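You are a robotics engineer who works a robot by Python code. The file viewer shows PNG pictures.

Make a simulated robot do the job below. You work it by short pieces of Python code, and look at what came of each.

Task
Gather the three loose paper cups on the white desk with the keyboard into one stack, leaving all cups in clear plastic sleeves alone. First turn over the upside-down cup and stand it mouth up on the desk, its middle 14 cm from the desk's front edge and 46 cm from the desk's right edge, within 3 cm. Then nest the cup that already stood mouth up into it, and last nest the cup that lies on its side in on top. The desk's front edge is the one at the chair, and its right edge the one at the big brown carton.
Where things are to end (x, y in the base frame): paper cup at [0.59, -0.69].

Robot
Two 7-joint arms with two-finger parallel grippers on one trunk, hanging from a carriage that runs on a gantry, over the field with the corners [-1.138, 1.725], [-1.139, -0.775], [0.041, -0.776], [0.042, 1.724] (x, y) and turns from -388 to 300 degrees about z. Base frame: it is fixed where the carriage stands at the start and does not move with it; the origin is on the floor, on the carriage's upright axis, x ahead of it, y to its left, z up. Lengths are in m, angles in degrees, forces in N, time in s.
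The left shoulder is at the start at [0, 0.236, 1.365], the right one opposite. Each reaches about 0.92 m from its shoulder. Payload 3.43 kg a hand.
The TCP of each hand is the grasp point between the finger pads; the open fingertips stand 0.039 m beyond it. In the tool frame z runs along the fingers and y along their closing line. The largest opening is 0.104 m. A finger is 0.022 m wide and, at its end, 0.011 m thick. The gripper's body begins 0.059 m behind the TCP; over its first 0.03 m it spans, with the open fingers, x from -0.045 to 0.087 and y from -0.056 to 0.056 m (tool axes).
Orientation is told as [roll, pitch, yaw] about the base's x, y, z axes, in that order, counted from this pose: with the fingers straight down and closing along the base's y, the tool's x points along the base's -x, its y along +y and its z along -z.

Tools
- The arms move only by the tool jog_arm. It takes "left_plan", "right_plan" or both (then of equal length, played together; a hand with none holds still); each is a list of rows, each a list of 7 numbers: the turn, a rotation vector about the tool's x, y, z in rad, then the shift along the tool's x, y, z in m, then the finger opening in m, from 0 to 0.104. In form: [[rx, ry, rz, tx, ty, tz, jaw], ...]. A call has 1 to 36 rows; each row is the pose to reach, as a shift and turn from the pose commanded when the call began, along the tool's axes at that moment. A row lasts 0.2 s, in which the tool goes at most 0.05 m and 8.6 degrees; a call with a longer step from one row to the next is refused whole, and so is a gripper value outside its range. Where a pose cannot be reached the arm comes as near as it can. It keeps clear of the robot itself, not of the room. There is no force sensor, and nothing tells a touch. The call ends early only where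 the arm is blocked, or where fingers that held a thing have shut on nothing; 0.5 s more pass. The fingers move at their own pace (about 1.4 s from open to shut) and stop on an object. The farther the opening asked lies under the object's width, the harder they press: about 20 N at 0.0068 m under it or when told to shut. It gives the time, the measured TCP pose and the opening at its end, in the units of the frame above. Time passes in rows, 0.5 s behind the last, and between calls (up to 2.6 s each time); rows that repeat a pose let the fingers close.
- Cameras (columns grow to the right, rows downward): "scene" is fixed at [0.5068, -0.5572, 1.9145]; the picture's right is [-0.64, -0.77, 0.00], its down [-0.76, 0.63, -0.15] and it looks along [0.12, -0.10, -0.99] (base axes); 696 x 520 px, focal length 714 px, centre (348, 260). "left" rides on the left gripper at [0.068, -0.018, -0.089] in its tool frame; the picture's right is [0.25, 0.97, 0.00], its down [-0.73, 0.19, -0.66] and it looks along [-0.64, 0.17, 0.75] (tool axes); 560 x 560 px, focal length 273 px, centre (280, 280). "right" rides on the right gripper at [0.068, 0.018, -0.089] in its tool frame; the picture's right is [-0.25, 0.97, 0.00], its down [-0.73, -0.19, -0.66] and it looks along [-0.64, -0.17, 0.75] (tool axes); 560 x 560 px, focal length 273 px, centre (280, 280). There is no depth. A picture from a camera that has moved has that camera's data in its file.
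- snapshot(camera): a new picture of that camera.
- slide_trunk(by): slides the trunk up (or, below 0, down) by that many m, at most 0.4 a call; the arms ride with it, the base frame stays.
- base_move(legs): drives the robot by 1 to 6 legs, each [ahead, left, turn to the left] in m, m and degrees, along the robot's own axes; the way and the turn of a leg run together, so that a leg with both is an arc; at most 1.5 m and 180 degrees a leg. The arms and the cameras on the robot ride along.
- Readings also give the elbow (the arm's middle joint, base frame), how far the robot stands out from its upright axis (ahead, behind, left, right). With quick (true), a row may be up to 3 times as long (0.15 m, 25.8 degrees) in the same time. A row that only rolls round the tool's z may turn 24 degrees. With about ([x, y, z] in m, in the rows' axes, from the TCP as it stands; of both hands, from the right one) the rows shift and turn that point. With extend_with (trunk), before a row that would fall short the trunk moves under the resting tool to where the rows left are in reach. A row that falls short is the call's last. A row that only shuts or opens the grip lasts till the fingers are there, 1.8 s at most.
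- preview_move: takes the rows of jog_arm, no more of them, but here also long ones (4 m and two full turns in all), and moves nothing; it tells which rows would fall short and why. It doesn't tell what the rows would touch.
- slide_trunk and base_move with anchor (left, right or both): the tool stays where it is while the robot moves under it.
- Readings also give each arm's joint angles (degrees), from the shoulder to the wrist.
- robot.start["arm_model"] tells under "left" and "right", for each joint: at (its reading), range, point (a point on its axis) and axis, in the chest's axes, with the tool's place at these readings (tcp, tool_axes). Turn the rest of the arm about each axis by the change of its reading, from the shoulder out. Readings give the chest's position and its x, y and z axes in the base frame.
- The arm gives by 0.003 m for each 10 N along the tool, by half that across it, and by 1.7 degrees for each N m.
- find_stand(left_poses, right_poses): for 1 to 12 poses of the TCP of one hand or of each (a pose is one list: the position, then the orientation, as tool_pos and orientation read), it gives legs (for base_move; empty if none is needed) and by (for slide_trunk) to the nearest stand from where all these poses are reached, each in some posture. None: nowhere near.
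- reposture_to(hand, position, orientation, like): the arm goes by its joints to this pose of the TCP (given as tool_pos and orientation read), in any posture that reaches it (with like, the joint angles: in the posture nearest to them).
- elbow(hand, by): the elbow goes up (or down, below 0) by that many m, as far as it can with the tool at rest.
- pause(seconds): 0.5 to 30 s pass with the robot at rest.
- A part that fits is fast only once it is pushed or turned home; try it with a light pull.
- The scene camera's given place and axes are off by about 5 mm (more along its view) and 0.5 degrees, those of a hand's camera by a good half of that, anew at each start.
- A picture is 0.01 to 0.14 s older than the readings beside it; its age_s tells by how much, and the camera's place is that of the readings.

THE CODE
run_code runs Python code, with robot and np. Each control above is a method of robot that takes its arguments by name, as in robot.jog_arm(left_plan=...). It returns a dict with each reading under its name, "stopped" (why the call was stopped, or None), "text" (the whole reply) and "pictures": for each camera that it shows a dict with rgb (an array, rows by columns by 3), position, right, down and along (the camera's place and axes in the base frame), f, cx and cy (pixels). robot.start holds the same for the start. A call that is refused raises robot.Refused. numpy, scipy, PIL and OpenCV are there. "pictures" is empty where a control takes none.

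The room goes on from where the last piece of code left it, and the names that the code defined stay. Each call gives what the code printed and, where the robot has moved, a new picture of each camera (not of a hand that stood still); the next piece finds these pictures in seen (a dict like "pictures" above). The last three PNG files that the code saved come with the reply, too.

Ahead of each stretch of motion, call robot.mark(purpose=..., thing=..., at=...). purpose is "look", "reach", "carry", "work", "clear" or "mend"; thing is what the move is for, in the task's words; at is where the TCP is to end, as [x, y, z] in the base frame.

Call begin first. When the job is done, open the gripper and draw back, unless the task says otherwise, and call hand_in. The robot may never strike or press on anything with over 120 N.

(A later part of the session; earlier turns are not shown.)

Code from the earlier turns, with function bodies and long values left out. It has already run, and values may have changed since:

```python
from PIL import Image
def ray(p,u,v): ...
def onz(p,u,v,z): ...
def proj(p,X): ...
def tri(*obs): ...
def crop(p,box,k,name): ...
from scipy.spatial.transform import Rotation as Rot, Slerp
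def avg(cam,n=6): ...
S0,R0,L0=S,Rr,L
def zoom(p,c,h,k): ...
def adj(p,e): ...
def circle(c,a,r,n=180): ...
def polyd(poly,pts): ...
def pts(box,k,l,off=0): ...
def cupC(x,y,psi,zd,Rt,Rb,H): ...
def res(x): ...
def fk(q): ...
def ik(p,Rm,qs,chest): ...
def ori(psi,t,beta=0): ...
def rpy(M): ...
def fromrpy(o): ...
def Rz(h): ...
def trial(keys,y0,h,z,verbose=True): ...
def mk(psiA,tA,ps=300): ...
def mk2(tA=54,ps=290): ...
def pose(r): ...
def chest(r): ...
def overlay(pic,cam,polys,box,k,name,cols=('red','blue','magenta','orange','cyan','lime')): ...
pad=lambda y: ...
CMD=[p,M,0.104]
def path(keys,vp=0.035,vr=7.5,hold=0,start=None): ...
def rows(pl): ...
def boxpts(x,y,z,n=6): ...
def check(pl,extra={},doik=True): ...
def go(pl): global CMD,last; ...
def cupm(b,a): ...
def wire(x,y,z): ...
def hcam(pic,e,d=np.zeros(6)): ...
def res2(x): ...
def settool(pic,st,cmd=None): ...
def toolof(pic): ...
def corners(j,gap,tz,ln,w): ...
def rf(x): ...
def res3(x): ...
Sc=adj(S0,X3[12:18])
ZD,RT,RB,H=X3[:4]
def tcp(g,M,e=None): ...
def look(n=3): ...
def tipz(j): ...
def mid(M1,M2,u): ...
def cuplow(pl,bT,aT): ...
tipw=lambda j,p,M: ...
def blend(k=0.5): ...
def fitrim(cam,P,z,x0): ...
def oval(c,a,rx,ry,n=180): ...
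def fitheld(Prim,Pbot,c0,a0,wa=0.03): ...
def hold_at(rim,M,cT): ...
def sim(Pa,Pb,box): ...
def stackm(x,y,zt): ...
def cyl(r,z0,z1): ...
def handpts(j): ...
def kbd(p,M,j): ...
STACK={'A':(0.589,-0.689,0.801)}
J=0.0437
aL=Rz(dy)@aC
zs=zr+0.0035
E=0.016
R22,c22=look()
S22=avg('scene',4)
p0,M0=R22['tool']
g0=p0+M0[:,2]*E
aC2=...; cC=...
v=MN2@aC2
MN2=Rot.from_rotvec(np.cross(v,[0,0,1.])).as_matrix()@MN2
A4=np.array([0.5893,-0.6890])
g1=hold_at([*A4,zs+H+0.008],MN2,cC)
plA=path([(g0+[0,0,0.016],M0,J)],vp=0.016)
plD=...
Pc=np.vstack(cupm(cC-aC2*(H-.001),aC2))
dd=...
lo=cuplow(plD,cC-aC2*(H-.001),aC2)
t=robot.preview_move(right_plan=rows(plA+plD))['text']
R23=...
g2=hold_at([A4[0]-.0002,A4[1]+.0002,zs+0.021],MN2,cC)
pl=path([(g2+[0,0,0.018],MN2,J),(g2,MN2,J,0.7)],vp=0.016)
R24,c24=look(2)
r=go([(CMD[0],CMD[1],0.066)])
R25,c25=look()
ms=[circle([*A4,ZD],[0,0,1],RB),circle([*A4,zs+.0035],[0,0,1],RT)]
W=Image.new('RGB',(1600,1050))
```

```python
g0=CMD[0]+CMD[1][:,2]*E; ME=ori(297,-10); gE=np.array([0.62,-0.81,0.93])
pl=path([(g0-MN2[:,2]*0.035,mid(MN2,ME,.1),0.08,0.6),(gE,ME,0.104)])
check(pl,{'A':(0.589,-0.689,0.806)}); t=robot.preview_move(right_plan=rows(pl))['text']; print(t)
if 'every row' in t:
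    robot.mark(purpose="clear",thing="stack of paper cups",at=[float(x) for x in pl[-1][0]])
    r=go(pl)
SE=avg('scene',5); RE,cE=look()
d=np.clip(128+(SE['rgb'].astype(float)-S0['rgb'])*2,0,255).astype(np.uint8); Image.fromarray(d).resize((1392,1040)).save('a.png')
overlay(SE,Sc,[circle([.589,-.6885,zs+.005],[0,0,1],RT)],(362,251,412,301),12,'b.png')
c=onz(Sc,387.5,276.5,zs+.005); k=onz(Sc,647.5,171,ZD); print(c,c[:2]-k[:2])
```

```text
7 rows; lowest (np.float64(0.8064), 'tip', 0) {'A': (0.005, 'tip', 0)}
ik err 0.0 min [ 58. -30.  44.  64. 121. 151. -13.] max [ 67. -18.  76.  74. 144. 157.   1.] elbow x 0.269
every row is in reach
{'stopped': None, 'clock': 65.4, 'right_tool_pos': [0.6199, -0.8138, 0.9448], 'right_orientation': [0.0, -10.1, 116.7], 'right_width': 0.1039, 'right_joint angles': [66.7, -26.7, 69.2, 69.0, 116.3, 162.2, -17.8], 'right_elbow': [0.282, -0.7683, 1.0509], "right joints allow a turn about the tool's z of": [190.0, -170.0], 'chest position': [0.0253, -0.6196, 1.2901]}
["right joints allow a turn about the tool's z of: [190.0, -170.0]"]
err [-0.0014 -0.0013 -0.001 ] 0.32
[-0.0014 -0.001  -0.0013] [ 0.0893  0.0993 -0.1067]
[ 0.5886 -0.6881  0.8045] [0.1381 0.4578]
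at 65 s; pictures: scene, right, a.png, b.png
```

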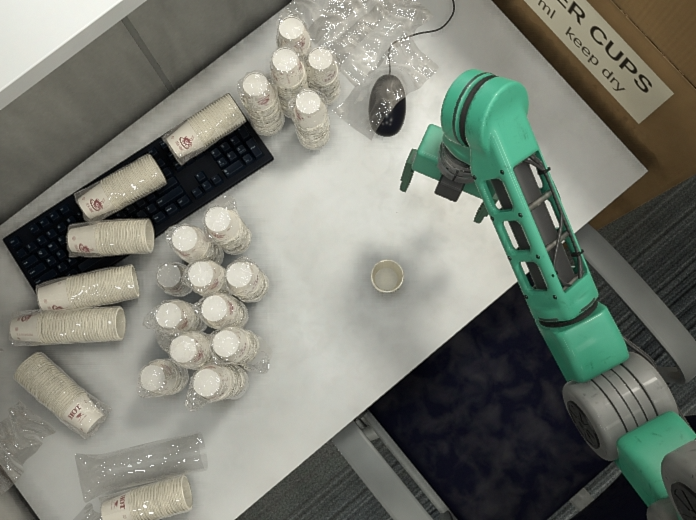

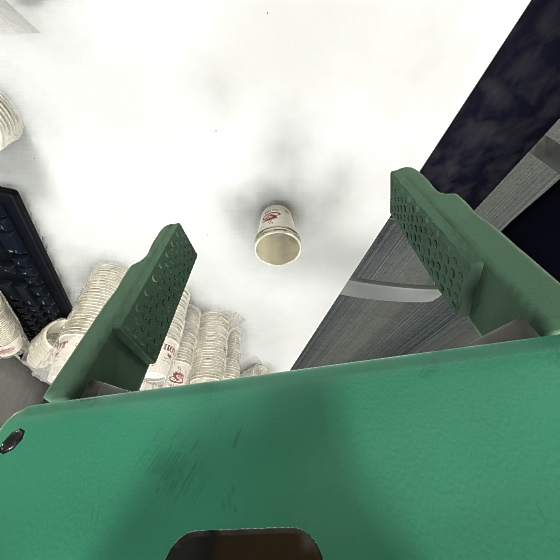

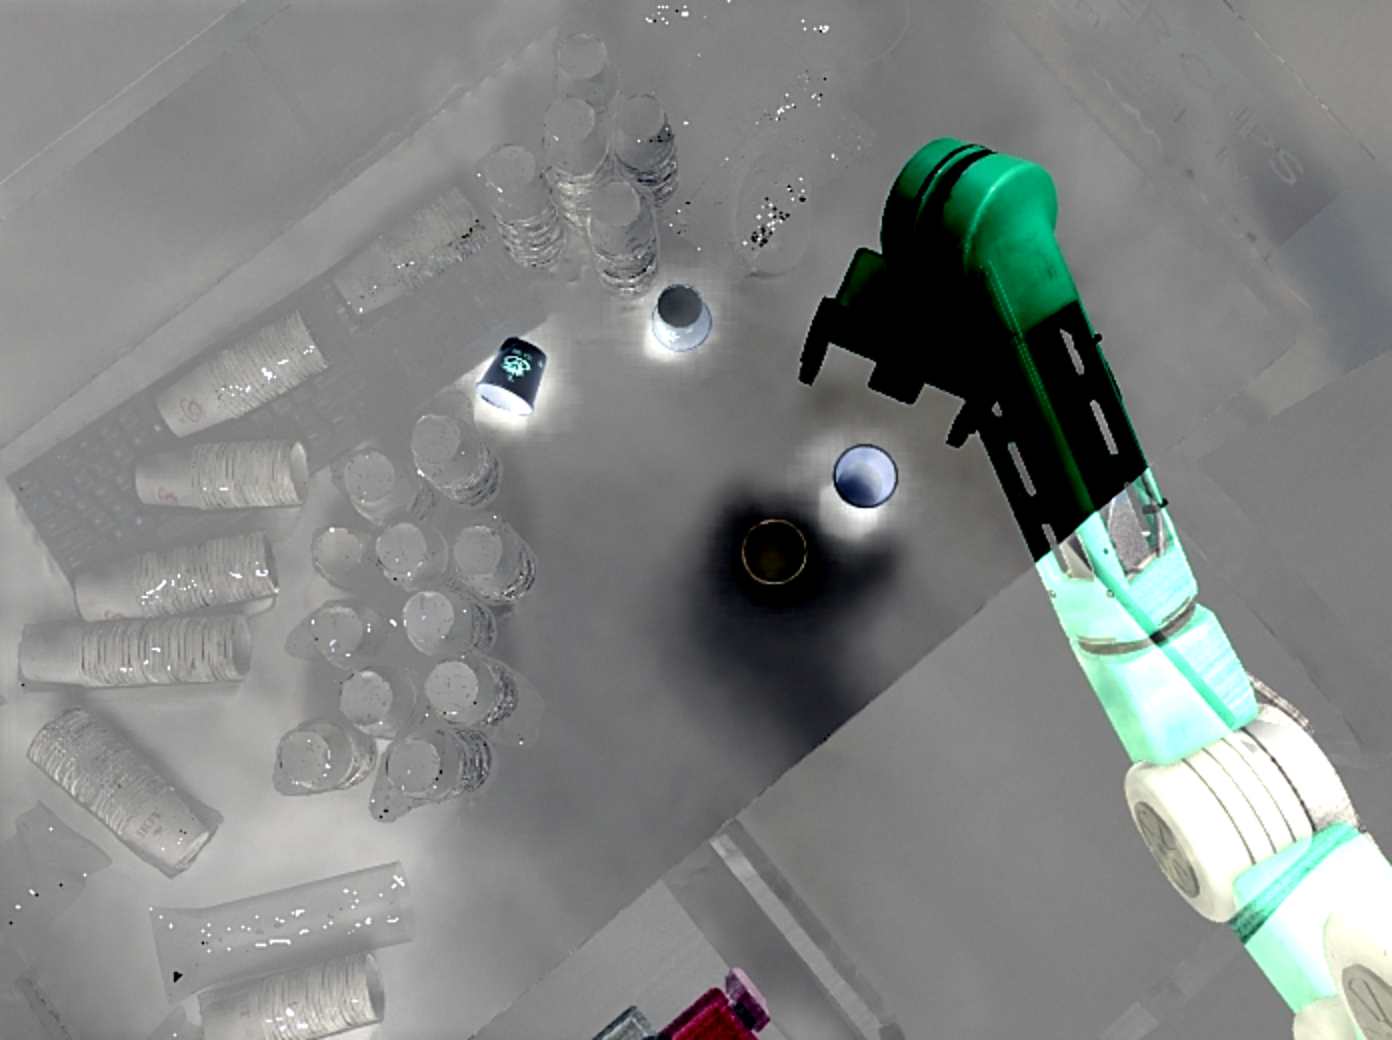

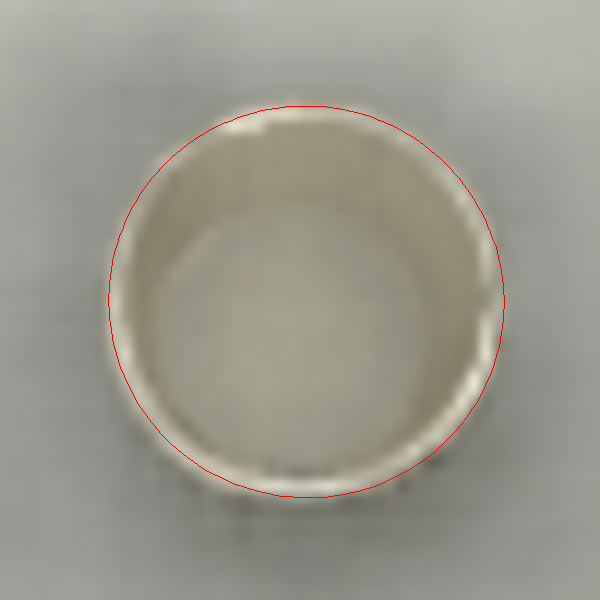

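Request:
hand_in()

```text
Handed in.
```

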